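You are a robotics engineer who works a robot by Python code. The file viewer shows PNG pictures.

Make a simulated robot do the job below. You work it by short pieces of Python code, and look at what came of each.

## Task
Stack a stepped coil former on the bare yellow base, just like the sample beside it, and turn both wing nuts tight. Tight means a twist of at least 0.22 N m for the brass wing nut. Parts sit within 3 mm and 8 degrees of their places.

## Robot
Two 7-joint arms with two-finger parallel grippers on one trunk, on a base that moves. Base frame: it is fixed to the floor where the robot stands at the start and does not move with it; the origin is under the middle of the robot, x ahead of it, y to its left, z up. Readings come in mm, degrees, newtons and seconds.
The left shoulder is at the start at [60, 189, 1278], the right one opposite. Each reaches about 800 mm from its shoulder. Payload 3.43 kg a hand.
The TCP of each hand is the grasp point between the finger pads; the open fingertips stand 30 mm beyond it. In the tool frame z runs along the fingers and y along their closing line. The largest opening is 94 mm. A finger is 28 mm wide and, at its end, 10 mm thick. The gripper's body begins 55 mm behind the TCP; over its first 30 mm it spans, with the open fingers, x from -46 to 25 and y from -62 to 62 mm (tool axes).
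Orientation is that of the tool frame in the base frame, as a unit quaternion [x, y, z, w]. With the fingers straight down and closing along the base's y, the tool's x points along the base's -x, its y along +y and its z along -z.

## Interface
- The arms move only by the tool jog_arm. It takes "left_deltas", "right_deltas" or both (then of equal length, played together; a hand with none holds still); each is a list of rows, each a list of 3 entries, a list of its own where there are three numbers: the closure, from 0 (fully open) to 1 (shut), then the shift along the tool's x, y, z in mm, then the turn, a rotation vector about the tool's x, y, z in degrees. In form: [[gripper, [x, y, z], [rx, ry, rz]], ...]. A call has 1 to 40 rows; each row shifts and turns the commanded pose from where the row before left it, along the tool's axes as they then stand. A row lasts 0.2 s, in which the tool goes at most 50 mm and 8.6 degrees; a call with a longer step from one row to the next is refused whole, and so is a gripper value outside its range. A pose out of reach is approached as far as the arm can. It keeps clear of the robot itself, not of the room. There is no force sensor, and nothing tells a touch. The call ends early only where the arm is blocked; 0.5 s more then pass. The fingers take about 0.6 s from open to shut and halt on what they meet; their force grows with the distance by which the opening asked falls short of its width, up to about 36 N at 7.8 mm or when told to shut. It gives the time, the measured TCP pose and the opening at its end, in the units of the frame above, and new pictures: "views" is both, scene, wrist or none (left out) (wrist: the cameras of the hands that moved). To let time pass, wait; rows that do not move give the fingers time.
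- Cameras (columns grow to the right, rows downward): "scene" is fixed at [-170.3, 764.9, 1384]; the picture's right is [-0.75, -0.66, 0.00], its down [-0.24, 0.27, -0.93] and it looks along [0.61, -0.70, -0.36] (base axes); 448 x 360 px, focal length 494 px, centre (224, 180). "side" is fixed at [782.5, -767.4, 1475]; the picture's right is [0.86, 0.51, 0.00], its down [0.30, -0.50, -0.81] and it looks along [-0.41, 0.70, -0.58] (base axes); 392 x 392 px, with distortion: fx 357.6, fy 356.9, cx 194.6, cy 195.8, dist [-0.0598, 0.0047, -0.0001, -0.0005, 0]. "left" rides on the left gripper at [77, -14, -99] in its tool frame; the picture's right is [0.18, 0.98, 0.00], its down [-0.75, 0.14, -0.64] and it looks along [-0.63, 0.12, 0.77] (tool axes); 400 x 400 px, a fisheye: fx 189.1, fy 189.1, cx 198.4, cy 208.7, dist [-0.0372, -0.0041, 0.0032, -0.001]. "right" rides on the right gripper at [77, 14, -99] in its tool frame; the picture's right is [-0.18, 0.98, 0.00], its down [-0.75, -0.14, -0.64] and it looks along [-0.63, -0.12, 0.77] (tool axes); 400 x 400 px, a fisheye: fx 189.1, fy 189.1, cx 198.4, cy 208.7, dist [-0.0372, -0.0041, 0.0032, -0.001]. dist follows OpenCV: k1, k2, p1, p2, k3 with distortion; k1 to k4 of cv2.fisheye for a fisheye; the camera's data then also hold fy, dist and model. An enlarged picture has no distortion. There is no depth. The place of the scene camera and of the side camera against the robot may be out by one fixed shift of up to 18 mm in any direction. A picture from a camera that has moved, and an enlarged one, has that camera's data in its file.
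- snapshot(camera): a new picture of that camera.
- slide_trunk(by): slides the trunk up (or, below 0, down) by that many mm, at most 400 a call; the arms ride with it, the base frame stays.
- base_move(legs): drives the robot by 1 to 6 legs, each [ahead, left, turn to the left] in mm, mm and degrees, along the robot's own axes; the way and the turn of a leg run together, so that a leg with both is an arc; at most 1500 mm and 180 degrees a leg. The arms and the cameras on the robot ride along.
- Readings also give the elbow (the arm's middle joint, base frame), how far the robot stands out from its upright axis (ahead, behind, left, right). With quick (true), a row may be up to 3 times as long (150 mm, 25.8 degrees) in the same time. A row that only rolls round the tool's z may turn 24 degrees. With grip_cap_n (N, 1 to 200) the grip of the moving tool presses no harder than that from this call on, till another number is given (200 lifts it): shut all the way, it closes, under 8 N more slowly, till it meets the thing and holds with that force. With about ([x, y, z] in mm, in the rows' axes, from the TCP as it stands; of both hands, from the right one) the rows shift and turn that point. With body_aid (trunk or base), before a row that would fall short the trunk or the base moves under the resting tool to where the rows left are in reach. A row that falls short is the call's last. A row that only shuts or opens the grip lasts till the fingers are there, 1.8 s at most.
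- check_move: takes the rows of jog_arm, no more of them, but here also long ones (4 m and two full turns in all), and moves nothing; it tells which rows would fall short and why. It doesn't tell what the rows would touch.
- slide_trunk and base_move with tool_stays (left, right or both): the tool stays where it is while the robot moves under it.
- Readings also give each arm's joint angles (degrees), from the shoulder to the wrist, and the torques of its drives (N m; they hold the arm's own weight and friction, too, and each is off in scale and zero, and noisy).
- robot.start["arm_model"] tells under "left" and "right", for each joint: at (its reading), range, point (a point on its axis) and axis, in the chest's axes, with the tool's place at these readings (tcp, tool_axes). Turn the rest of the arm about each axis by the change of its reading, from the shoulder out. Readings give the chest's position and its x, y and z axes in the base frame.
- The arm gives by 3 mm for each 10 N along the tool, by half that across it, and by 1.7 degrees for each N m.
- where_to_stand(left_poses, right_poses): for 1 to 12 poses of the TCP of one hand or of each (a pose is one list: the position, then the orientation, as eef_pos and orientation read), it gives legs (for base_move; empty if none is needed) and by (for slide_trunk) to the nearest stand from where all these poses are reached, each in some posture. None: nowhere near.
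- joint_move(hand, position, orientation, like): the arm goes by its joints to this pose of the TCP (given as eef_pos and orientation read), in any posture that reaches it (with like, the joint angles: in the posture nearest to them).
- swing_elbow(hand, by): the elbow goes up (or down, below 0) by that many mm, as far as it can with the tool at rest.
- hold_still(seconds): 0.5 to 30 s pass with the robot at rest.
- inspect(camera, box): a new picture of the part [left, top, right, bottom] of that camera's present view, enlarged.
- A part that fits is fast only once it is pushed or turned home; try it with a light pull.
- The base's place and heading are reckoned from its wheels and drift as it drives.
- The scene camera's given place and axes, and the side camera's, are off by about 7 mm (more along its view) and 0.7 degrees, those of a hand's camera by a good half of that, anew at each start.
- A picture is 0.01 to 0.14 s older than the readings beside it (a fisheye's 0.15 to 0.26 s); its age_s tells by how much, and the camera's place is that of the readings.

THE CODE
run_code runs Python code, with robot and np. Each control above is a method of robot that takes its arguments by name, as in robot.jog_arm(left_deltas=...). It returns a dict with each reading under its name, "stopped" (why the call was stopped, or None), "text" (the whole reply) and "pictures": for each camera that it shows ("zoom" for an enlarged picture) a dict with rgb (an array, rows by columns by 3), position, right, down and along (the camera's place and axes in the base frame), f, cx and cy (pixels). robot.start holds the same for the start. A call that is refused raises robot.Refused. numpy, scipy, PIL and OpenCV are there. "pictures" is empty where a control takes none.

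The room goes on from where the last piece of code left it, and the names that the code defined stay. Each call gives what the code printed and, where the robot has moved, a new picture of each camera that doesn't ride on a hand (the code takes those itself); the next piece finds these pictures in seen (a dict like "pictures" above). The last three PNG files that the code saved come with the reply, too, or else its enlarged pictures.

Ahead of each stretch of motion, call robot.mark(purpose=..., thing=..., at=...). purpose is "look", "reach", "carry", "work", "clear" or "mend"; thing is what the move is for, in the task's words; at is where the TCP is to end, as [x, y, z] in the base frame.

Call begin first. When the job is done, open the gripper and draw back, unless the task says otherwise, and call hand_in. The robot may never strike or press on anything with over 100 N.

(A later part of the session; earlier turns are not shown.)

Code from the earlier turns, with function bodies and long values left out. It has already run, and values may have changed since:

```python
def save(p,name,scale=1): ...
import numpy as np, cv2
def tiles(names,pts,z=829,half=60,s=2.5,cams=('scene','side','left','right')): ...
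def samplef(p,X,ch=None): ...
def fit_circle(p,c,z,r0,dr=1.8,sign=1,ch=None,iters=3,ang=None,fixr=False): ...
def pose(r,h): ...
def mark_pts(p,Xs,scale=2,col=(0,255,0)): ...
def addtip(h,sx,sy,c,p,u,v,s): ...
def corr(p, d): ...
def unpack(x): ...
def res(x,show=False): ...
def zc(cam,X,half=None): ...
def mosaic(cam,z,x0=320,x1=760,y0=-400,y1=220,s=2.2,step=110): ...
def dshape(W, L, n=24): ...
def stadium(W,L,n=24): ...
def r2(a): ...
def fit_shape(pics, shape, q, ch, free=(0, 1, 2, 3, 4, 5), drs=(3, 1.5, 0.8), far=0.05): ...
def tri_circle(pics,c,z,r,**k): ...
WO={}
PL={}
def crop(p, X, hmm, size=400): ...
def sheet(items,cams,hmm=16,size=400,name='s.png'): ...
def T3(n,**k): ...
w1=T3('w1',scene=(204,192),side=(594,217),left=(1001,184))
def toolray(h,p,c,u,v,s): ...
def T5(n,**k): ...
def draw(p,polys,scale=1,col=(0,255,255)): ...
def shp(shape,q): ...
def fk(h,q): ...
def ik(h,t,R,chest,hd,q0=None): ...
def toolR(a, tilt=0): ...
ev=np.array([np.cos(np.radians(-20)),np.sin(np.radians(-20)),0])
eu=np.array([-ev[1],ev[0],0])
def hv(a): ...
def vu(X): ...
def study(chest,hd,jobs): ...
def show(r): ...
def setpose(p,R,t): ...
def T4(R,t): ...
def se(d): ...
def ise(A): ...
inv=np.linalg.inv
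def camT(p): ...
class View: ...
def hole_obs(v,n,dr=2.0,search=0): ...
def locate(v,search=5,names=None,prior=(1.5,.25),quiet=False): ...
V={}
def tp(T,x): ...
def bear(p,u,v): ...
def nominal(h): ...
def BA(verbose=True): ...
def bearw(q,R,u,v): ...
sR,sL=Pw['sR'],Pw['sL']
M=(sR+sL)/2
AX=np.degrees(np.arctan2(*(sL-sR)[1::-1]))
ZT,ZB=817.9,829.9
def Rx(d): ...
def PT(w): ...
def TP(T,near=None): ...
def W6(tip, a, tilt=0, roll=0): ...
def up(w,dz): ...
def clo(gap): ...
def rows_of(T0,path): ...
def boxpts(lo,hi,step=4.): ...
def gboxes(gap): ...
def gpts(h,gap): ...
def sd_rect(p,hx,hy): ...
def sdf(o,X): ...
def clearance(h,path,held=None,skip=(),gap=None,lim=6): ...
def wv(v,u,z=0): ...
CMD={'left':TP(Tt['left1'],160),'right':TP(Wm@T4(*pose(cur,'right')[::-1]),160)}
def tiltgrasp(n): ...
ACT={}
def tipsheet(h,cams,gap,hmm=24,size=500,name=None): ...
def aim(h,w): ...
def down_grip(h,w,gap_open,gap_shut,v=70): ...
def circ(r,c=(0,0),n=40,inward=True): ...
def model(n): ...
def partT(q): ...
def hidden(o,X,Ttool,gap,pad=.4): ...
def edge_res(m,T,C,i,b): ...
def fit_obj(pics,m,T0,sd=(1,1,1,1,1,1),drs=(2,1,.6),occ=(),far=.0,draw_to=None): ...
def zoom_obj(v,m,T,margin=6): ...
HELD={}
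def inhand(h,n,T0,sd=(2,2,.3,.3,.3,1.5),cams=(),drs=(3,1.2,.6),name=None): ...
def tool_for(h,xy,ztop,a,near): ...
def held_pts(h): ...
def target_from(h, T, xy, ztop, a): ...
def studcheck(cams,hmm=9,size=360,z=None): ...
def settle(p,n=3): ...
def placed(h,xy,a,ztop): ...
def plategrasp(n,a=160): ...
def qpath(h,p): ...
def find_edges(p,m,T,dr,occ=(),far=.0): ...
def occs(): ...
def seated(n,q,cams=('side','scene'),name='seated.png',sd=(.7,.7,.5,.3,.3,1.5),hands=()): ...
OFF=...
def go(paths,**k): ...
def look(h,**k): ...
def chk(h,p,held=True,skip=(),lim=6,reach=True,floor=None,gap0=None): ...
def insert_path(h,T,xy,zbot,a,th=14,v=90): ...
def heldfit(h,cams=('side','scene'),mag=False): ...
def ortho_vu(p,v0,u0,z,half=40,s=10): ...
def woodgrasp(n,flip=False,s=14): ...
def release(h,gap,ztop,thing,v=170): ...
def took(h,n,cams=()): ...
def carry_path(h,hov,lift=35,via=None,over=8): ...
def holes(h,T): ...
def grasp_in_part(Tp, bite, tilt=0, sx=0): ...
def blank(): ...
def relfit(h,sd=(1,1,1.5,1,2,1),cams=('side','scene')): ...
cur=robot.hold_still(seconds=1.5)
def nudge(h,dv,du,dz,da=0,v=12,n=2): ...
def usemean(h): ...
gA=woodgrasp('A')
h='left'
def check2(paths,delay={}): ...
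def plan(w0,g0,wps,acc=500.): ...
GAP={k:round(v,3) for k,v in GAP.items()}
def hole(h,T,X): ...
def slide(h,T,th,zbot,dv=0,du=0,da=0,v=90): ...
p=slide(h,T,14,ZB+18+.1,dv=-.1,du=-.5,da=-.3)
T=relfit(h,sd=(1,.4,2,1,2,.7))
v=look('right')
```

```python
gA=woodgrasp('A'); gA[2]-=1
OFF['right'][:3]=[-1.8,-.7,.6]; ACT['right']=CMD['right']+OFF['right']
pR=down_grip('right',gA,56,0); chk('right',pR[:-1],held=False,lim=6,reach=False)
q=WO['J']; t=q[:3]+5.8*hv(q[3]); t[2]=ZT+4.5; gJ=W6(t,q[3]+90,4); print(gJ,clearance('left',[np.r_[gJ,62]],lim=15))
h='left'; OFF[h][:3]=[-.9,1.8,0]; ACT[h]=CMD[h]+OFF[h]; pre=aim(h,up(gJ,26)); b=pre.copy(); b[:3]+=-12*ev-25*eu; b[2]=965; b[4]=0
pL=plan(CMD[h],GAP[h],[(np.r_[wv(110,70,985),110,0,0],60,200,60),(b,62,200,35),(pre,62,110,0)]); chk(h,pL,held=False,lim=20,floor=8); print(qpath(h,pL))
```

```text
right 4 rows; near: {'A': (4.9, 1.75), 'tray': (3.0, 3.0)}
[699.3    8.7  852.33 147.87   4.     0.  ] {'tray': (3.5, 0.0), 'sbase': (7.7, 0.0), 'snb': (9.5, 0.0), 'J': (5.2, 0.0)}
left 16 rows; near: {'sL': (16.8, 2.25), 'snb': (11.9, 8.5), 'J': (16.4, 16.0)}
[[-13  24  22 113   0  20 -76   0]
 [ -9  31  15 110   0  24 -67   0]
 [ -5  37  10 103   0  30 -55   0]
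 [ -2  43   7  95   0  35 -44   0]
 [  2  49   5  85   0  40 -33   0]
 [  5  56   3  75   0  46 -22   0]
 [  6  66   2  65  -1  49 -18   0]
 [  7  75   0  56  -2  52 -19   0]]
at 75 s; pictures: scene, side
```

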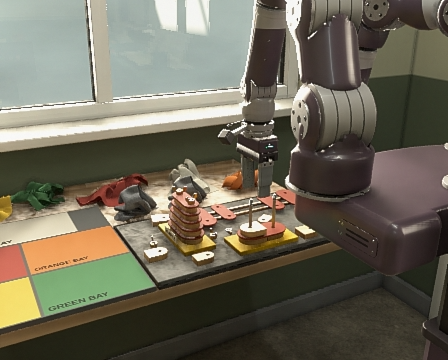

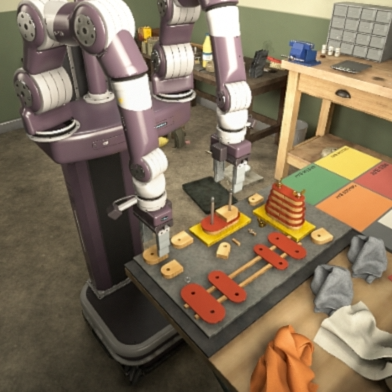

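```python
b=pre.copy(); b[:3]+=-4*ev-28*eu; b[2]=965; b[4]=0
pL=plan(CMD[h],GAP[h],[(np.r_[wv(130,55,987),115,0,0],60,200,60),(b,62,200,30),(pre,62,110,0)]); chk(h,pL,held=False,lim=20,floor=8)
robot.mark(purpose='reach',thing='46 mm and 40 mm wood halves',at=list(np.round(gA[:3])))
go({'left':settle(pL),'right':pR},delay={'right':len(pL)-len(pR)})
took('right','A',cams=('side',)); v=look('left'); save(v.raw,'left.png',2); print(ACT['left']-gJ)
```

```text
left 16 rows; near: {'sL': (17.1, 2.25), 'J': (16.4, 16.0)}
left t 79.0 read-cmd [ 0.29  1.79 -0.83  0.22  0.05  0.15] gap 60.8 q [7.8, 73.3, 7.4, 49.8, -1.4, 53.1, -19.2] chest z 1196.1
right t 79.0 read-cmd [-1.13 -0.45  0.1  -0.04  0.29 -0.13] gap 44.9 q [-17.0, 29.9, 52.3, 91.0, -1.6, 7.0, -71.3] chest z 1196.1
right located: d [-0.43  0.49 -0.03 -0.03  0.09  0.07] C:0.04 p4a:0.04 p4b:0.01 p2a:0.08 p2b:0.06
right actual [ 361.02 -257.16  851.39  250.25    0.21   -0.28] act-cmd [-0.93 -0.19  1.09  0.03  0.21 -0.22]
A at [ 356.11 -271.22  831.83   -0.1     0.02   69.66] shift [-0.12 -0.81 -0.05 -0.07  0.07 -0.51] [(69, 0.09), (61, 0.1)]
  in tool [14.82 -0.23 19.61] gap 44.9
left located: d [ 0.76 -0.09 -0.65 -0.08 -0.09  0.11] J:0.07 p3a:0.08 p3b:0.03 p5a:0.02 p5b:0.06
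left actual [699.66   9.03 878.83 148.     3.87   0.22] act-cmd [-0.55  2.13  0.5   0.08 -0.08  0.17]
[ 0.35  0.33 26.5   0.13 -0.13  0.22]
at 79 s; pictures: scene, side, fit_right.png, left.png
```

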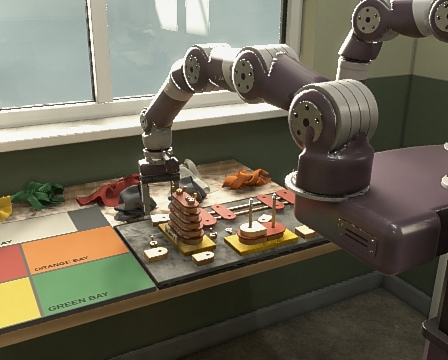

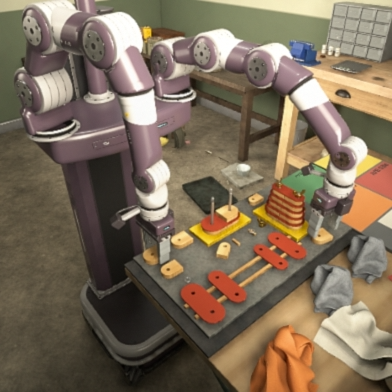

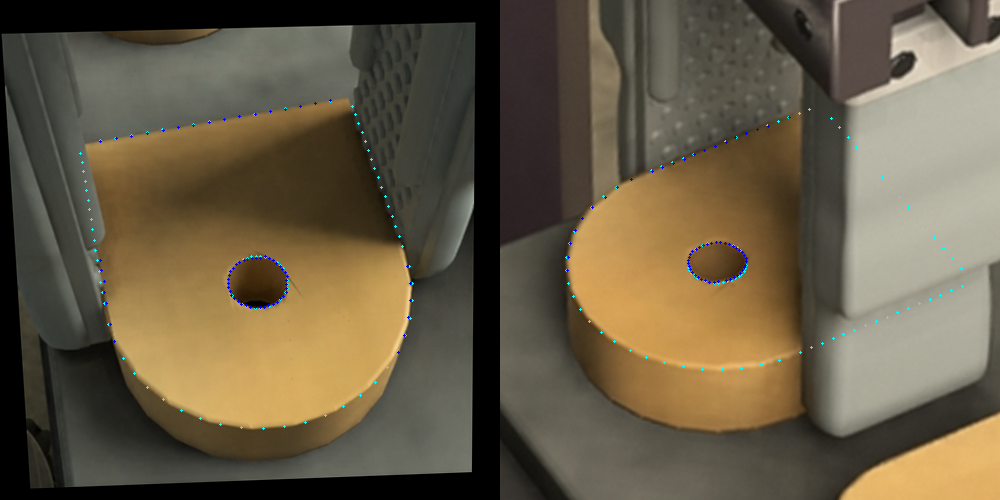

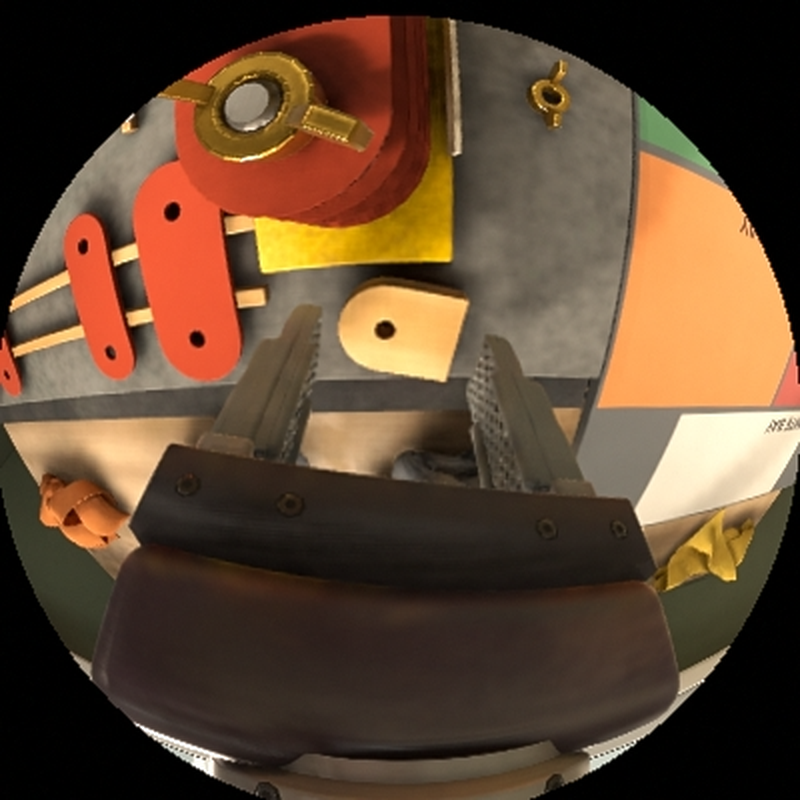

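```python
def heldfit2(h,cams=('side','scene'),mag=False,update=True):
    n=HELD[h][0]; m=model(n); T0=PT(ACT[h])@HELD[h][1]; zt=PT(ACT[h])[:3,2]
    if mag: k=m['K']==0; m=dict(X=m['X'][k],N=m['N'][k],K=m['K'][k],ch=None)
    pics=[zoom_obj(V[h],m,T0,12)]+[zoom_obj(View(c),m,T0,12) for c in cams]; best=None
    for dz in (0,2.5,5,7.5):
        T1=T0.copy(); T1[:3,3]+=dz*zt; ims=[]
        T,x,e,sg=fit_obj(pics,m,T1,(.8,.5,1,.5,.7,.5) if dz==0 else (1,.5,1.5,1,2,.7),(1.6,.9,.6),occ=occs(),far=-.02,draw_to=ims)
        sc=sum(k[0]/(1+(k[1]/.2)**2) for k in e)*(1.15 if dz==0 else 1)
        if best is None or sc>best[0]: best=(sc,T,e,ims)
    sc,T,e,ims=best; d=ise(inv(T0)@T); save(np.hstack(ims),'fit.png')
    print(n,'in-hand shift',d,e,'gap',cur[h+'_finger_gap'])
    if update and abs(d[2])>1: HELD[h]=(n,inv(PT(ACT[h]))@T); print('  SLIPPED')
    return T
h='right'; usemean(h); hov=aim(h,tool_for(h,sR-.3*eu,932.8+14+9,AX,250)); print(hov)
mid=hov.copy(); mid[:3]+=-65*eu-7*ev+[0,0,12]
c0=CMD[h]; p=plan(c0,0,[(up(c0,35),0,120,25),(mid,0,200,35),(up(hov,10),0,150,7),(hov,0,30,0)]); chk(h,p,lim=10)
robot.mark(purpose='carry',thing='second 46 mm wood half',at=list(np.round(hov[:3])))
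go({h:settle(p)}); look(h); T=heldfit2(h); hole(h,T,sR)
```

```text
[440.61 -95.09 975.68 250.56   0.24  -0.45]
right 12 rows; near: {'tray': (2.1, 0.0), 'held-tray': (-1.7, 0.0), 'held-sR': (9.0, 12.0)}
right t 82.0 read-cmd [ 0.77  0.89 -0.88  0.03  0.   -0.  ] gap 44.9 q [-40.4, 27.4, 34.7, 82.2, 0.0, 36.2, -50.0] chest z 1196.0
right located: d [-0.04  0.68 -0.36  0.    0.07  0.04] B:0.07 E:0.04 F:0.02 p3a:0.02 p3b:0.02 p5a:0.02 p5b:0.00 p4a:0.02 p4b:0.06
right actual [441.34 -94.74 975.73 250.65   0.28  -0.53] act-cmd [ 0.73  0.35  0.05  0.09  0.04 -0.08]
A in-hand shift [-0.03  0.13  0.04 -0.21 -0.03  0.11] [(61, 0.05), (66, 0.09), (11, 0.06)] gap 44.9
  hole-stud v,u,z [1.02 0.28 9.47] tilt [-0.02  0.11] yaw 0.28
at 82 s; pictures: scene, side, fit.png
```

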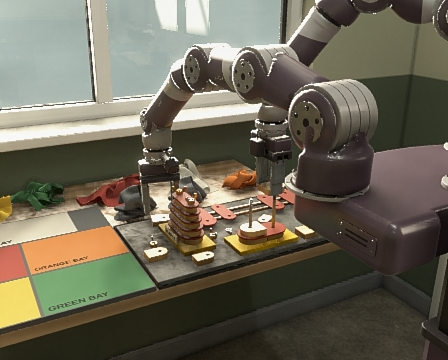

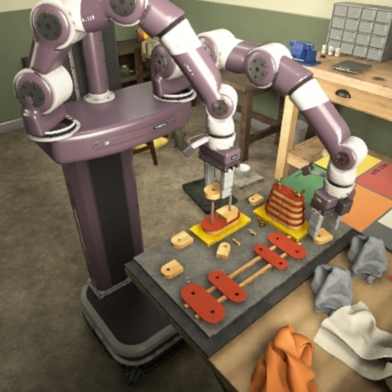

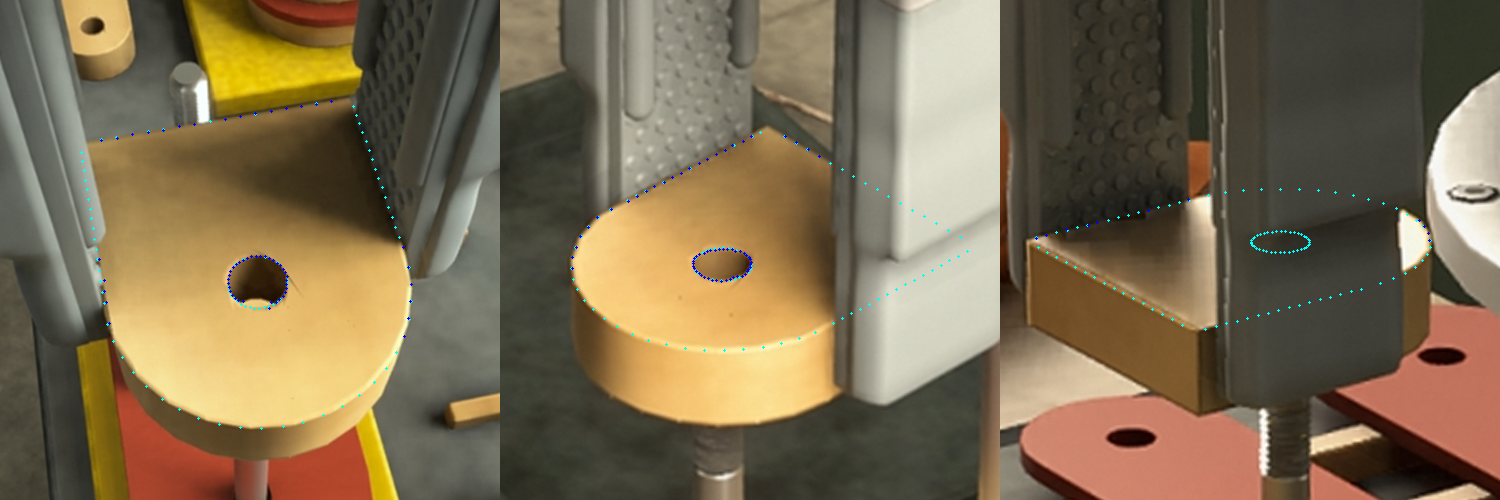

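```python
def slide(h,T,th,zbot,dv=0,du=0,da=0,v=90):
    z0=tp(T,[0,0,-th])[2]; c=CMD[h].copy(); c[:3]+=dv*ev+du*eu; c[3]+=da; w=lambda zb: up(c,zb-z0); g=GAP[h]; wps=[]
    if z0>937: wps.append((w(934.5),g,25,1.5))
    if z0>928: wps.append((w(max(927,zbot)),g,16,2))
    if zbot<915: wps.append((w(zbot+6),g,v,4))
    if zbot<927: wps.append((w(zbot),g,22,0))
    return plan(CMD[h],g,wps)
p=slide(h,T,14,ZB+32+2.5,dv=-.8,du=-.7,da=-.3); chk(h,p,skip=('held-sR',),lim=5)
go({h:settle(p)}); look(h,search=2.5); T=heldfit2(h,mag=True); hole(h,T,np.r_[sR[:2],ZB+18]); print(cur['right_joint torques'])
```

```text
right 9 rows; near: {'held-I': (2.6, 9.0)}
right t 84.5 read-cmd [ 0.87 -0.33 -1.45 -0.15  0.1  -0.07] gap 44.9 q [-40.3, 37.8, 37.8, 77.1, 0.1, 27.8, -49.6] chest z 1195.2
right located: d [ 0.42  0.39  0.24 -0.04  0.06  0.05] B:0.09 E:0.04 p3a:0.03 p3b:0.02 p5a:0.03 p5b:0.02 p4a:0.01 p4b:0.10
right actual [440.52 -95.38 897.14 250.16   0.28  -0.55] act-cmd [ 0.9   0.1  -0.71 -0.1   0.04 -0.1 ]
A in-hand shift [0.08 0.16 0.16 0.14 0.04 0.47] [(32, 0.07), (22, 0.17), (8, 0.09)] gap 44.9
  hole-stud v,u,z [ 0.22 -0.5  15.86] tilt [0.34 0.18] yaw 0.15
[0.85, -14.19, -8.37, -3.09, 0.03, 0.21, -0.01]
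at 85 s; pictures: scene, side, fit.png
```

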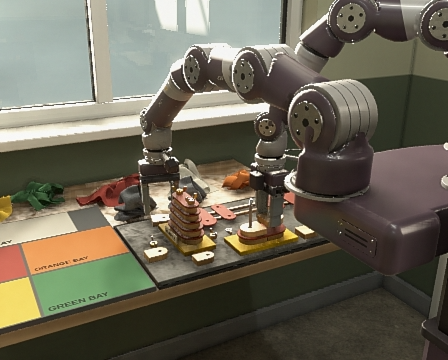

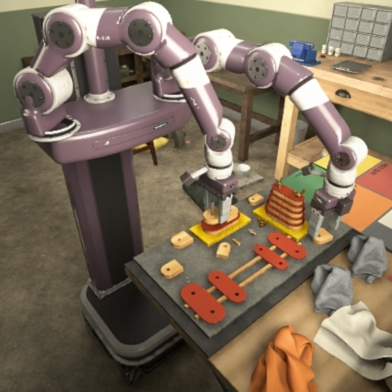

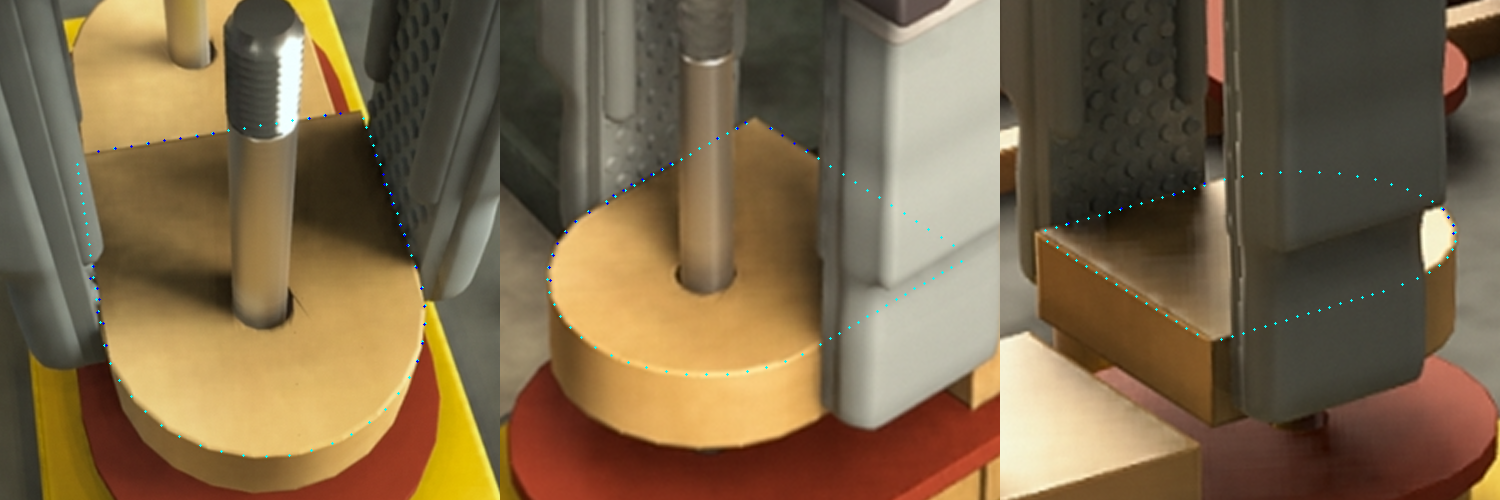

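```python
nudge(h,0,0,-16.4,v=30,n=1)
placed('right',sR,AX,ZB+32); release('right',56,978,'second 46 mm wood half')
def plategrasp(n,t=17,d=5.5):
    q=PL[n]; u=vu(q)[1]; return W6(wv(160.85+14*np.cos(np.radians(t)),u,ZT+8-d+14*np.sin(np.radians(t))),160,-t)
gp=plategrasp('p2'); print(clearance('right',[np.r_[gp,62]],lim=12))
usemean(h); pre=aim(h,up(gp,26)); b=up(pre,60); b[:3]+=-25*ev+25*eu; b[3]+=12
pR=plan(CMD[h],GAP[h],[(b,62,200,50),(up(pre,10),62,150,8),(pre,62,35,0)]); chk(h,pR,held=False,lim=14,floor=6); print(qpath(h,pR))
TA=seated('A',[*sR[:2],ZB+32,AX])
```

```text
right t 85.7 read-cmd [ 0.67  0.27  0.35 -0.15  0.16  0.03] gap 44.9 q [-40.5, 40.1, 38.2, 75.8, 0.0, 26.4, -49.3] chest z 1195.3
right 6 rows; near: {'sR': (3.0, 0.0), 'p1': (2.5, 0.0)}
right t 87.5 read-cmd [-0.74  1.56 -2.4   0.01  0.16  0.03] gap 56.5 q [-40.7, 27.1, 34.6, 82.6, -0.1, 36.0, -49.1] chest z 1195.2
{'tray': (2.5, 0.0), 'railA': (3.0, 0.0), 'railB': (1.5, 0.0), 'p4': (9.9, 0.0), 'p2': (4.0, 0.0)}
right 16 rows; near: {'sR': (6.2, 3.75)}
[[-39  40   9 100   1  31 -50   0]
 [-33  39  11 101   5  27 -46   0]
 [-27  39  13 101  10  23 -42   0]
 [-21  39  14 100  14  18 -36   0]
 [-17  40  16  99  14  13 -26   0]
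 [-13  41  17  97   6   9  -8   0]
 [-11  47  18  92 -11   7  17   0]
 [-10  52  18  87 -22   7  32   0]]
A seated: off (part axes) [ 0.51  0.28  0.18  0.18 -0.02  0.04] sd [0.13 0.16 0.07 0.25 0.22 0.33] [(32, 0.05), (18, 0.19)]
at 88 s; pictures: scene, side, seated.png
```

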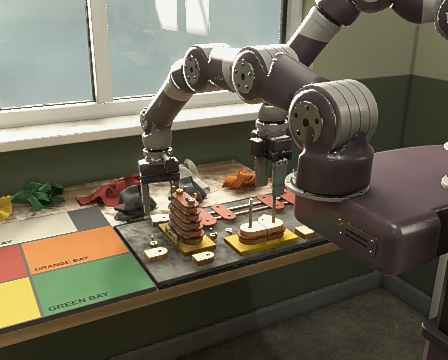

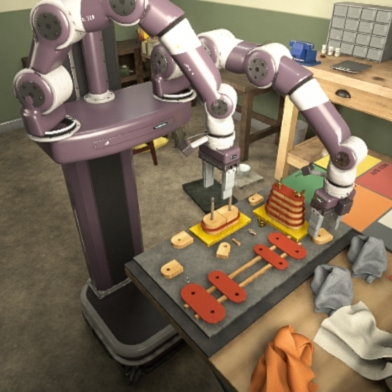

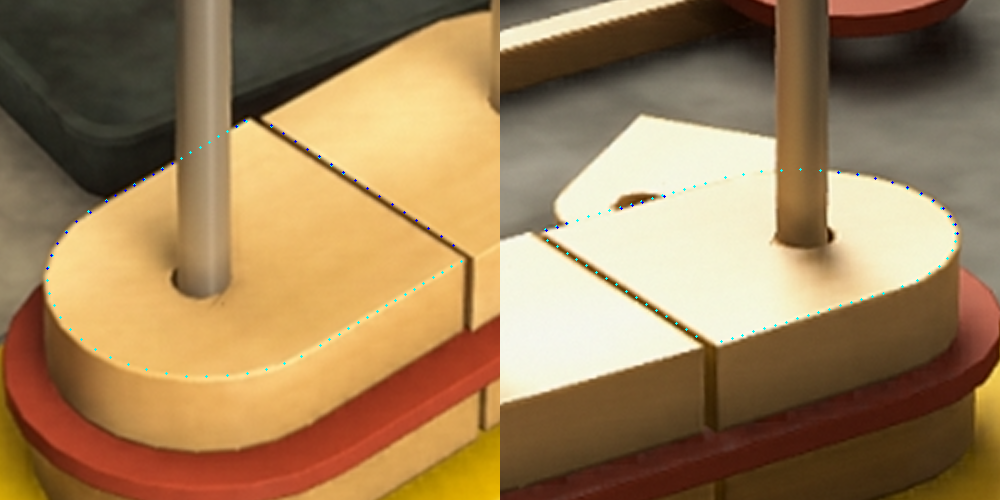

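```python
a_=CMD[h]+(b-CMD[h])*.3; a_[2]=982
pR=plan(CMD[h],GAP[h],[(a_,58,200,30),(b,62,200,50),(up(pre,10),62,150,8),(pre,62,35,0)]); chk(h,pR,held=False,lim=14,floor=6)
robot.mark(purpose='reach',thing='54 mm red plate',at=list(np.round(gp[:3])))
go({h:settle(pR)}); v=look(h); save(v.raw,'right.png',2); print(ACT[h]-gp,vu(ACT[h])-vu(gp))
```

```text
right 17 rows; near: {}
right t 91.6 read-cmd [-1.71  0.14 -0.88  0.01  0.18  0.17] gap 61.1 q [-10.2, 42.6, 39.7, 70.2, -16.1, 11.4, 25.9] chest z 1195.5
right located: d [ 0.05  0.49  0.02 -0.03 -0.    0.11] C:0.06 p5b:0.05 p4a:0.07 p4b:0.05 p2a:0.03 p2b:0.05
right actual [ 530.15 -332.27  879.06  160.03  -16.8     0.02] act-cmd [-0.56 -0.06 -0.42 -0.05  0.1   0.12]
[ 0.04 -0.16 25.88  0.03  0.2   0.02] [ 0.09 -0.13]
at 92 s; pictures: scene, side, right.png
```

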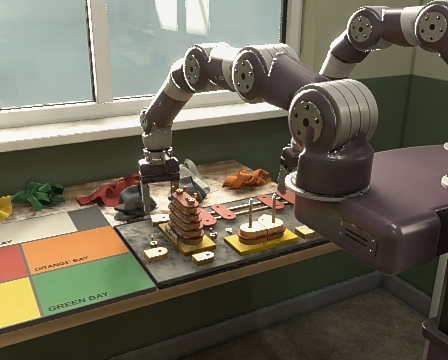

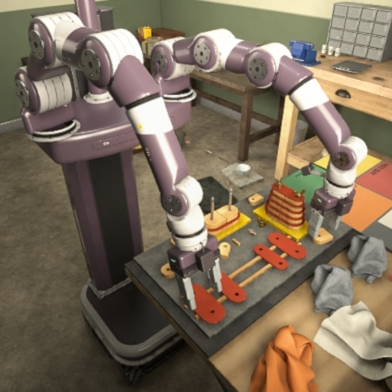

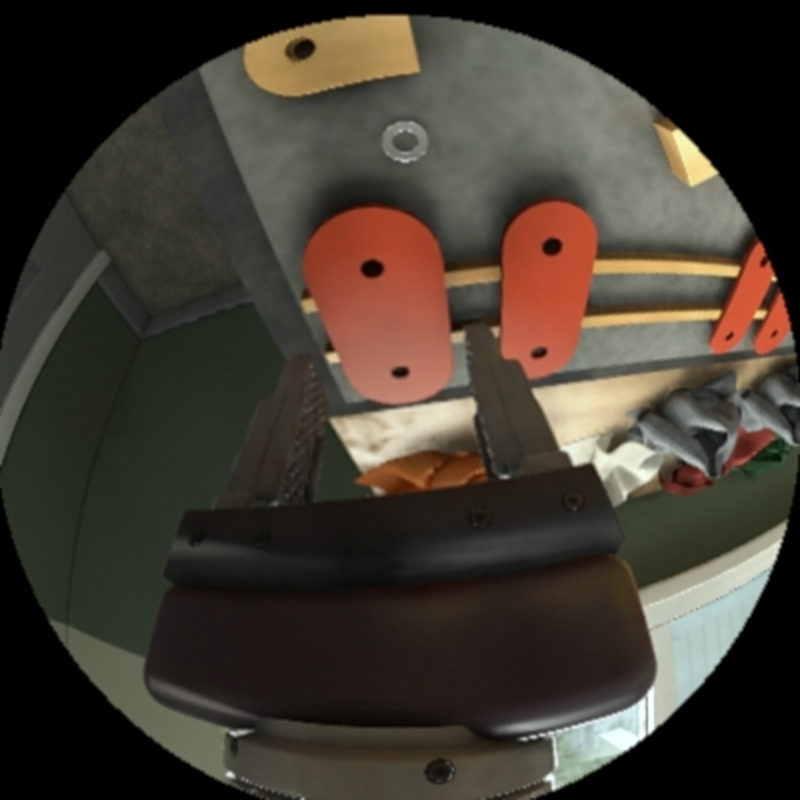

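```python
save(V['right'].crop(w1,13,700),'w1.png')
OFF['right'][2]=.2; OFF['left'][2]=.4
for k in OFF: ACT[k]=CMD[k]+OFF[k]
pR=down_grip('right',gp,62,0,v=45); pL=down_grip('left',gJ,62,0,v=45)
chk('right',pR[:-1],held=False,lim=5,reach=False,floor=.5); chk('left',pL[:-1],held=False,lim=10,reach=False,floor=2)
robot.mark(purpose='reach',thing='54 mm red plate and 40 mm wood half',at=list(np.round(gp[:3])))
go({'left':settle(pL,1),'right':settle(pR,1)})
took('right','p2',cams=('side',)); took('left','J',cams=('side',))
```

```text
right 5 rows; near: {'p2': (4.0, 5.0), 'railA': (3.0, 5.0), 'railB': (1.5, 4.0), 'tray': (2.5, 5.0)}
left 5 rows; near: {'J': (5.2, 5.0), 'sbase': (7.7, 3.0), 'tray': (3.5, 4.0), 'snb': (9.5, 5.0)}
left t 93.9 read-cmd [ 0.95  0.52 -0.63 -0.13  0.17  0.33] gap 50.2 q [7.5, 78.3, 6.6, 45.9, -1.6, 52.9, -19.1] chest z 1195.5
right t 93.9 read-cmd [ 0.14 -0.71  0.52 -0.12 -0.08  0.09] gap 52.8 q [-10.2, 46.3, 41.0, 66.6, -18.6, 9.6, 28.3] chest z 1195.5
right located: d [-0.47  0.47 -0.63  0.1   0.05  0.1 ] p5b:0.01 p4a:0.01 p4b:0.02
right actual [ 530.89 -332.9   854.46  159.99  -17.12   -0.1 ] act-cmd [ 0.22 -0.85  1.47 -0.06 -0.02  0.02]
p2 at [ 534.1  -334.11  830.02    0.01    0.09  -19.97] shift [ 0.08 -0.51  0.08 -0.01  0.09  0.03] [(147, 0.08), (94, 0.08)]
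  in tool [ 3.92 -0.08 24.36] gap 52.8
left located: d [ 0.63  0.04 -0.69 -0.06 -0.04  0.03] p3b:0.00 p5a:0.01 p5b:0.01
left actual [700.54   6.8  852.12 147.7    4.07   0.12] act-cmd [ 0.69  0.23  0.19 -0.08 -0.01  0.29]
J at [693.98   3.8  831.84  -0.02   0.09  57.77] shift [-1.18 -0.19 -0.04  0.03  0.09 -0.09] [(81, 0.05), (23, 0.18)]
  in tool [ 2.49 -6.   20.52] gap 50.2
at 94 s; pictures: scene, side, w1.png, fit_right.png, fit_left.png
```

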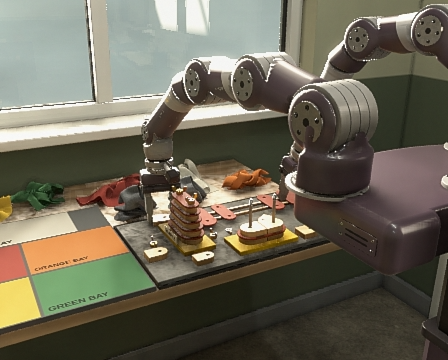

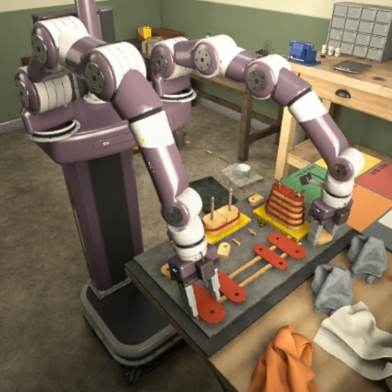

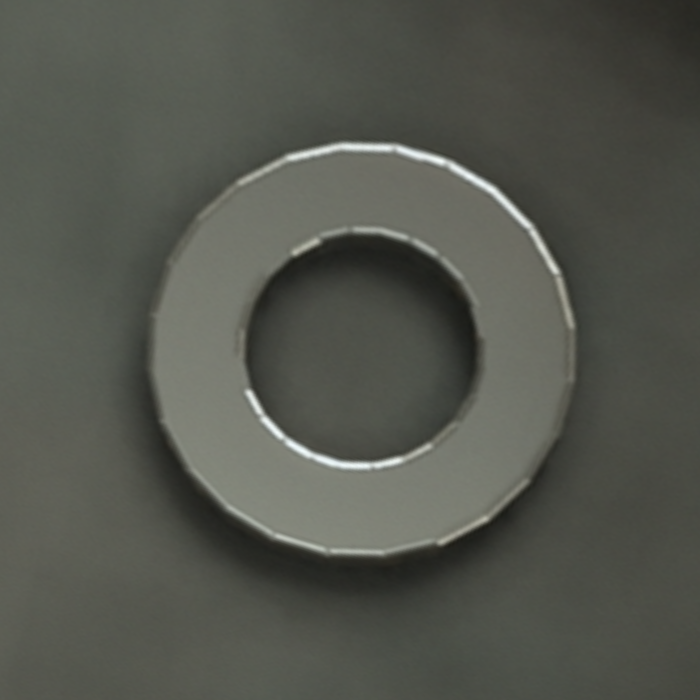

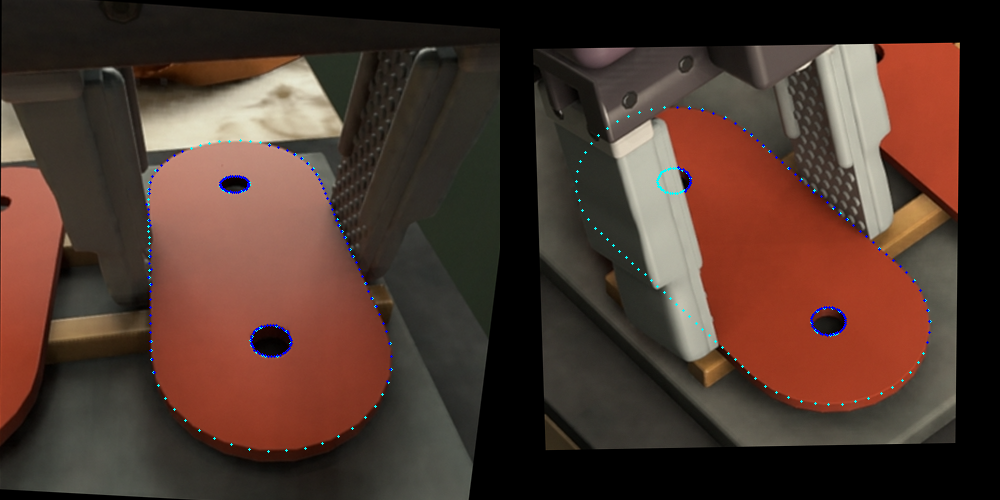

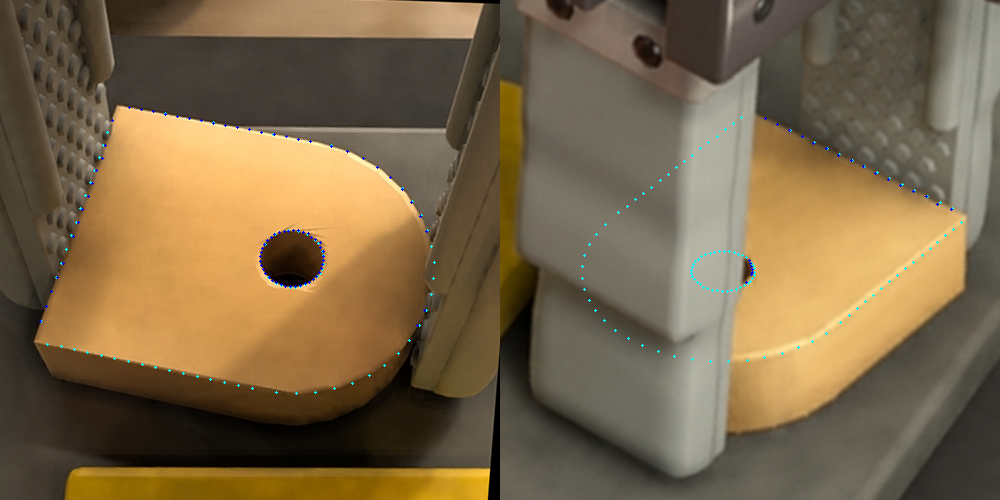

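```python
h='right'; OFF[h]=np.array([.2,.1,-.3,-.05,.05,0]); ACT[h]=CMD[h]+OFF[h]
hov=aim(h,tool_for(h,M,932.8+4+7,AX,250)); print(hov)
c0=CMD[h]; via=np.r_[wv(75,-95,hov[2]+12),212,-15,0]
p=plan(c0,0,[(up(c0,35),0,110,25),(via,0,200,50),(up(hov,10),0,170,7),(hov,0,30,0)]); chk(h,p,lim=10); print(qpath(h,p))
robot.mark(purpose='carry',thing='54 mm red plate',at=list(np.round(hov[:3])))
go({h:settle(p)}); look(h); T=heldfit2(h); holes(h,T)
```

```text
[444.83 -82.06 968.53 249.9  -17.26  -0.11]
right 17 rows; near: {'tray': (1.9, 0.0), 'railA': (3.4, 0.0), 'railB': (0.6, 0.0), 'held-tray': (6.2, 0.0), 'held-railA': (-1.6, 0.0), 'held-railB': (-1.7, 0.0), 'held-sR': (7.0, 17.0), 'held-sL': (7.0, 17.0)}
[[-10  55  19  84 -29   6  39   0]
 [-11  50  18  89 -16   7  22   0]
 [-14  44  18  95  12   7 -17   0]
 [-18  38  18  99  27  10 -42   0]
 [-22  35  17 103  30  14 -55   0]
 [-26  33  17 104  35  16 -70   0]
 [-30  32  18 103  40  18 -83   0]
 [-34  33  18 103  42  21 -92   0]
 [-35  34  20 101  44  21 -95   0]]
right t 98.0 read-cmd [-2.19  0.76 -1.13 -0.1   0.06  0.15] gap 52.8 q [-35.3, 17.4, 50.6, 79.7, 33.2, 25.7, -83.4] chest z 1194.9
right located: d [-0.33  0.51  0.28 -0.01  0.04  0.05] B:0.03 E:0.04 p3a:0.04 p3b:0.05 p5a:0.04 p5b:0.03
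right actual [442.92 -81.72 968.25 249.77 -17.23   0.  ] act-cmd [-1.91  0.34 -0.29 -0.13  0.04  0.11]
p2 in-hand shift [-0.69 -0.12  0.26 -0.01  0.11  0.03] [(132, 0.12), (56, 0.07), (67, 0.04)] gap 52.8
  hole-stud v,u,z [-1.94 -1.19  7.37]
  hole-stud v,u,z [-1.84 -1.18  7.27]
at 98 s; pictures: scene, side, fit.png
```

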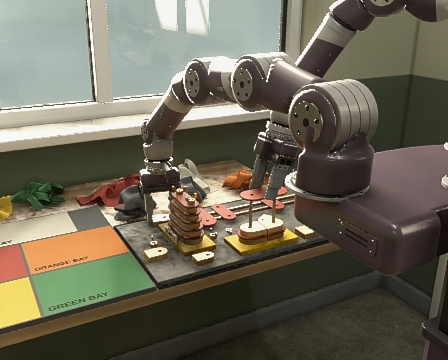

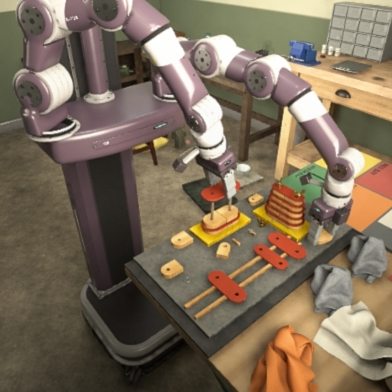

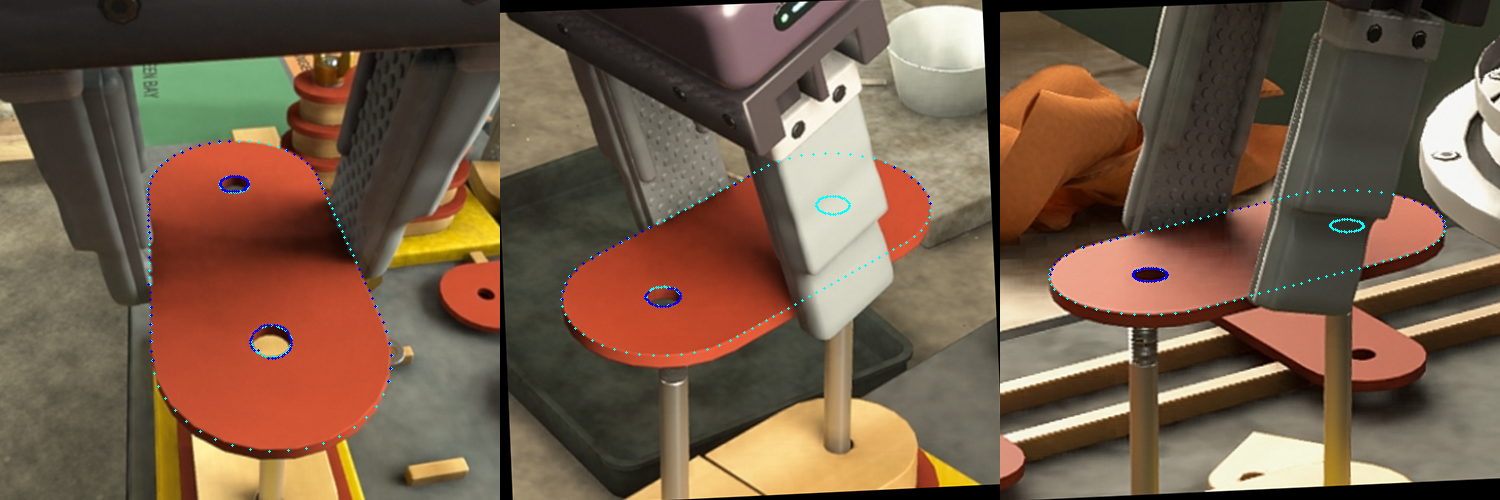

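```python
nudge(h,1.6,1.0,-5.8,v=14,n=3); look(h,search=2); T=heldfit2(h); holes(h,T)
```

```text
right t 99.3 read-cmd [-1.74  0.98 -1.13 -0.1   0.06  0.15] gap 52.8 q [-35.4, 18.7, 50.7, 78.6, 33.5, 25.4, -83.6] chest z 1194.9
right located: d [-0.41  1.35  0.02 -0.02  0.01  0.12] B:0.04 E:0.06 p3a:0.02 p3b:0.06 p5a:0.03 p5b:0.01
right actual [445.61 -81.06 962.19 249.72 -17.2    0.03] act-cmd [-1.06  0.61 -0.54 -0.17  0.07  0.14]
p2 in-hand shift [-0.51 -0.15  0.31  0.04  0.31 -0.14] [(133, 0.12), (63, 0.12), (65, 0.09)] gap 52.8
  hole-stud v,u,z [0.29 0.51 1.49]
  hole-stud v,u,z [0.64 0.51 1.13]
at 99 s; pictures: scene, side, fit.png
```

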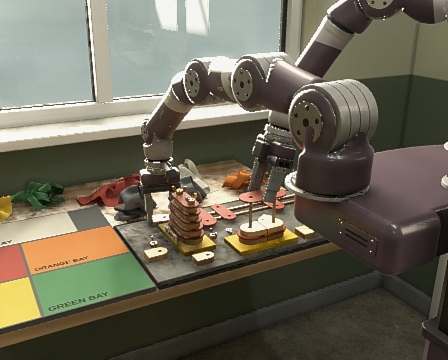

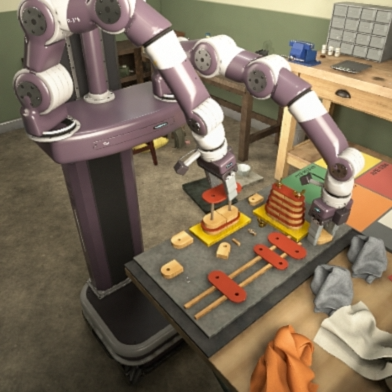

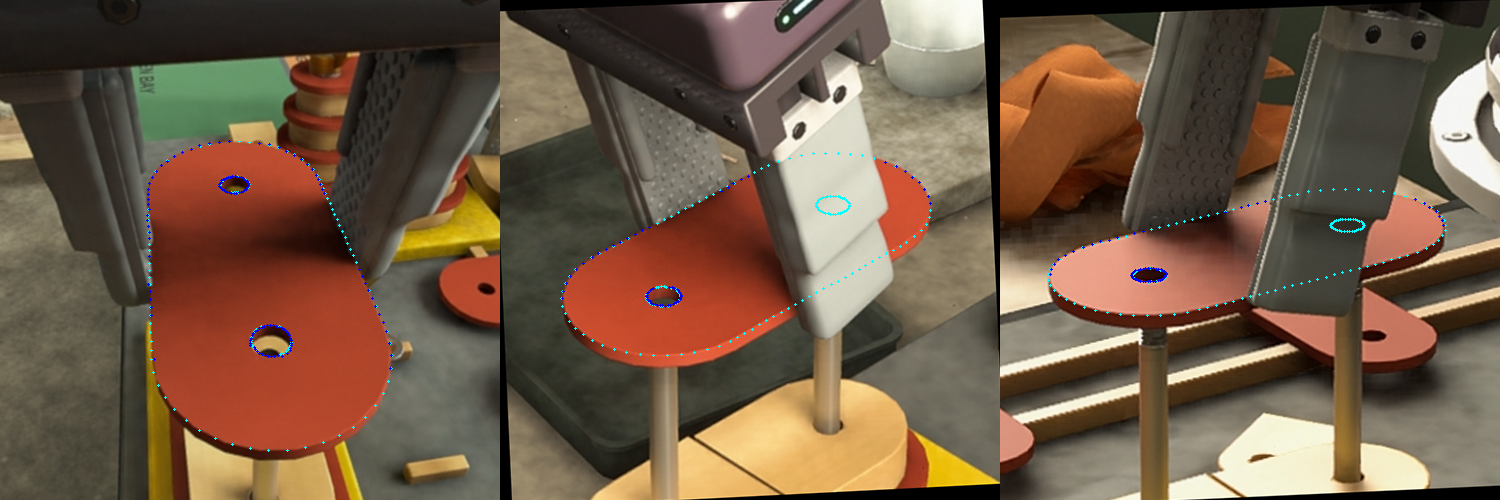

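```python
p=slide(h,T,4,ZB+32-.4,dv=-.35,du=-.35,da=.1); chk(h,p,skip=('held-sR','held-sL'),lim=8)
go({h:settle(p,2)}); look(h,search=2.5); T=heldfit2(h,mag=True); print('top',T[2,3],'want',ZB+36,cur['right_joint torques'])
```

```text
right 8 rows; near: {'A': (3.9, 8.0), 'I': (3.9, 8.0), 'held-I': (-0.8, 8.0), 'held-A': (-0.8, 8.0), 'sR': (3.9, 8.0)}
right t 101.4 read-cmd [ 0.31  0.7  -1.26 -0.11 -0.08  0.14] gap 52.8 q [-35.2, 27.8, 57.8, 68.3, 42.6, 20.8, -93.6] chest z 1194.9
right located: d [ 0.14  0.4  -0.62  0.02  0.02  0.15] E:0.02 F:0.00 p3a:0.01 p3b:0.02 p5a:0.03 p5b:0.00
right actual [445.82 -81.37 890.01 249.69 -17.36  -0.08] act-cmd [-0.4   0.51 -0.15 -0.31 -0.1   0.03]
p2 in-hand shift [-0.33  0.03  0.04 -0.27  0.07  0.01] [(61, 0.12), (32, 0.08), (28, 0.13)] gap 52.8
top 865.6316231741496 want 865.9 [0.65, -11.55, -7.79, -2.83, 0.02, -0.11, 0.09]
at 101 s; pictures: scene, side, fit.png
```

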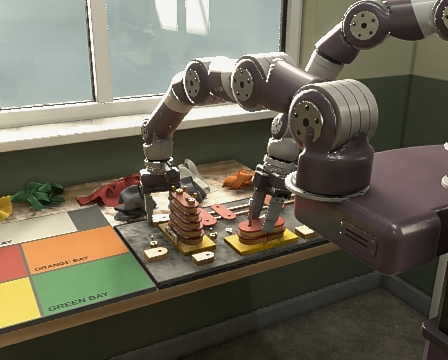

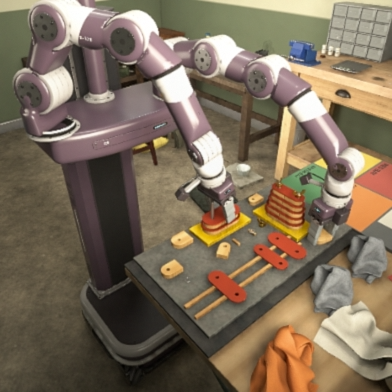

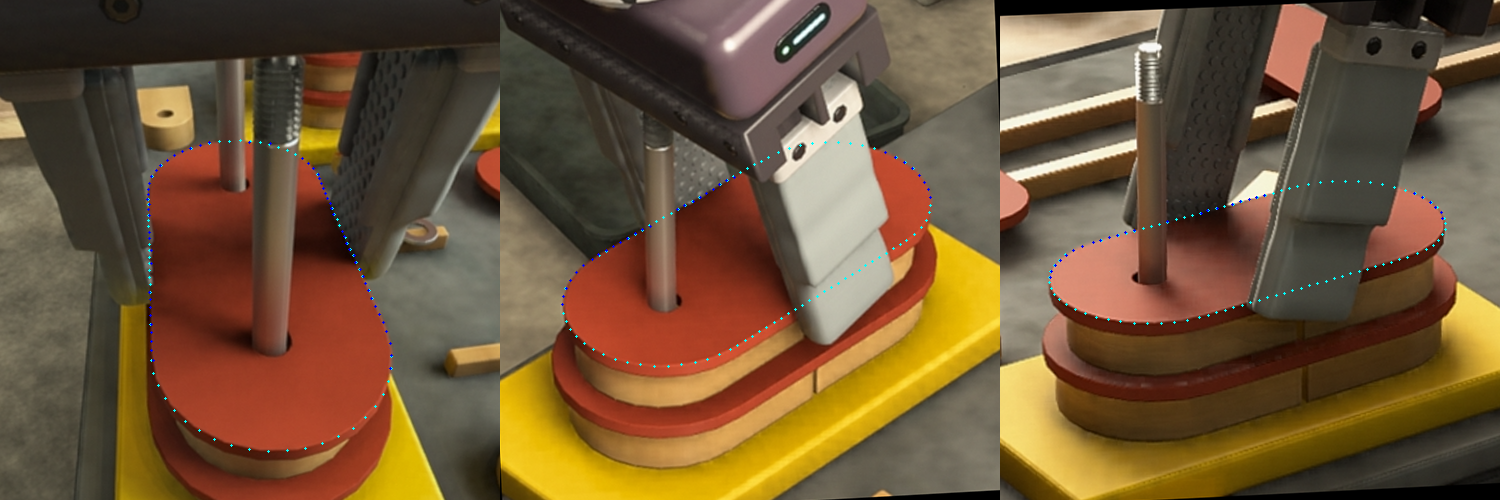

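```python
placed('right',M,AX,ZB+36); release('right',63,980,'54 mm red plate')
usemean('right')
pR=plan(CMD['right'],63,[(np.r_[wv(-15,-70,985),250,-8,0],56,200,30),(np.r_[wv(-20,-195,960),250,0,0],50,200,0)]); chk('right',pR,held=False,lim=12,floor=5,reach=False)
h='left'; OFF[h]=np.array([0,.8,.2,0,0,.1]); ACT[h]=CMD[h]+OFF[h]
hov=aim(h,tool_for(h,sR,932.8+14+8,AX,160)); print(hov)
c0=CMD[h].copy(); a_=c0.copy(); a_[:3]+=-8*ev-75*eu; a_[2]=935; a_[4]=1
b=hov.copy(); b[:3]+=85*ev+50*eu+[0,0,12]
pL=plan(c0,0,[(up(c0,32),0,110,20),(a_,0,200,45),(b,0,200,45),(up(hov,10),0,170,7),(hov,0,30,0)]); chk(h,pL,lim=20,reach=False); check2({'left':pL,'right':pR})
```

```text
right 6 rows; near: {'p2': (4.0, 1.5)}
right t 103.2 read-cmd [ 0.91  1.5  -0.2   0.22  0.07  0.22] gap 62.6 q [-35.2, 16.6, 49.6, 79.3, 31.3, 27.6, -81.7] chest z 1194.9
right 8 rows; near: {}
[ 441.01 -105.28  974.89  159.83    4.04   -0.07]
left 15 rows; near: {'tray': (3.3, 0.0), 'sbase': (9.8, 0.75), 'snb': (9.4, 0.0), 'held-tray': (-0.1, 0.0), 'held-sbase': (7.9, 1.0), 'held-sR': (8.0, 15.0), 'sR': (19.9, 15.0)}
at 103 s; pictures: scene, side
```

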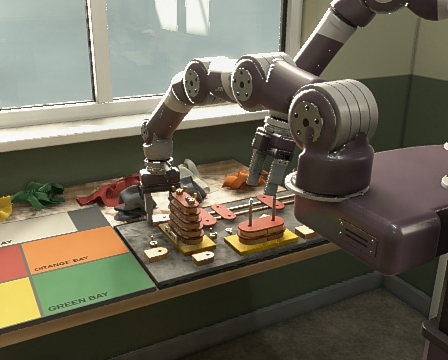

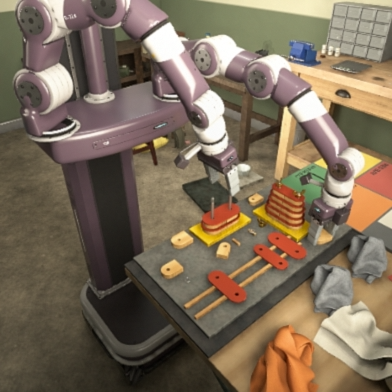

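```python
robot.mark(purpose='carry',thing='40 mm wood half',at=list(np.round(hov[:3])))
go({'left':settle(pL),'right':pR}); v=look(h); T=heldfit2(h); hole(h,T,sR)
```

```text
left t 106.9 read-cmd [-0.69  1.17 -1.99 -0.14  0.05 -0.01] gap 50.2 q [-19.5, 23.8, 28.4, 103.7, 2.7, 28.0, 16.4] chest z 1197.5
right t 106.9 read-cmd [-0.15 -1.2   2.3   0.02  0.32  0.06] gap 50.8 q [-17.2, 7.3, 52.0, 98.7, -0.7, 22.0, -71.9] chest z 1197.5
left located: d [ 0.83  0.53 -0.86  0.02 -0.04 -0.04] B:0.02 C:0.01 F:0.03 H:0.01 p5a:0.01
left actual [ 440.06 -104.39  974.27  159.68    4.12   -0.05] act-cmd [-0.95  0.89 -0.62 -0.15  0.08  0.02]
J in-hand shift [-0.03  0.12  0.24  0.27  0.11 -0.08] [(78, 0.05), (48, 0.09), (59, 0.07)] gap 50.2
  hole-stud v,u,z [-1.17 -0.24  7.46] tilt [0.34 0.03] yaw -0.24
at 107 s; pictures: scene, side, fit.png
```

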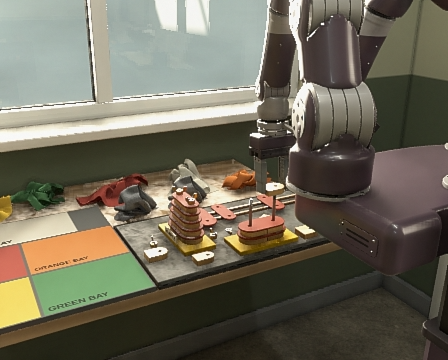

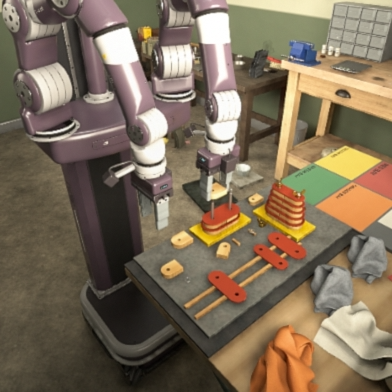

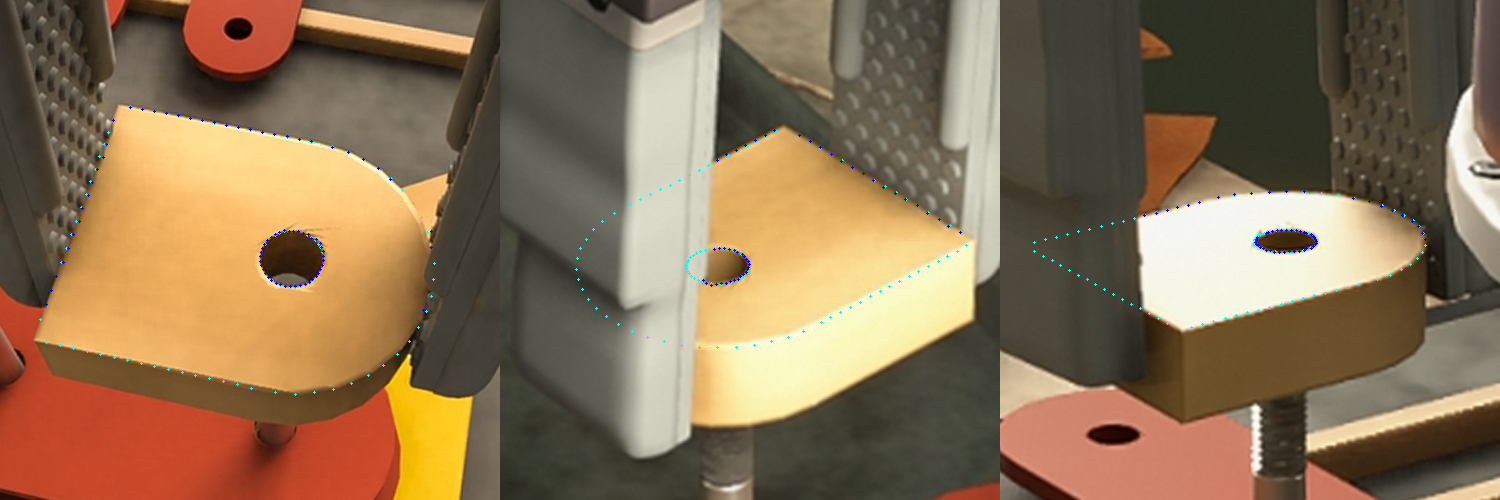

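```python
p=slide(h,T,14,ZB+36-.5,dv=.85,du=-.15,da=.2); chk(h,p,skip=('held-sR',),lim=6)
go({h:settle(p,2)}); look(h,search=2.5); T=heldfit2(h,mag=True); hole(h,T,np.r_[sR[:2],ZB+36]); print(cur['left_joint torques'])
```

```text
left 9 rows; near: {'held-p2': (-0.8, 9.0), 'p2': (2.6, 9.0), 'held-A': (3.2, 9.0), 'held-I': (3.5, 9.0)}
left t 109.2 read-cmd [ 0.57  1.81 -0.07  0.14  0.16 -0.  ] gap 50.2 q [-19.2, 34.4, 32.5, 97.7, 4.0, 19.3, 15.2] chest z 1197.4
left located: d [ 0.51  0.84 -0.49 -0.03 -0.09  0.02] B:0.01 C:0.01 F:0.01 H:0.01
left actual [ 442.14 -104.23  901.83  160.18    4.18   -0.02] act-cmd [0.38 1.48 1.76 0.15 0.13 0.04]
J in-hand shift [ 0.03  0.01 -0.13 -0.14  0.42 -0.39] [(36, 0.05), (18, 0.08), (20, 0.09)] gap 50.2
  hole-stud v,u,z [0.96 0.56 1.52] tilt [-0.01  0.36] yaw -0.05
[0.23, -12.2, -7.95, -1.99, -0.11, -0.1, 0.03]
at 109 s; pictures: scene, side, fit.png
```

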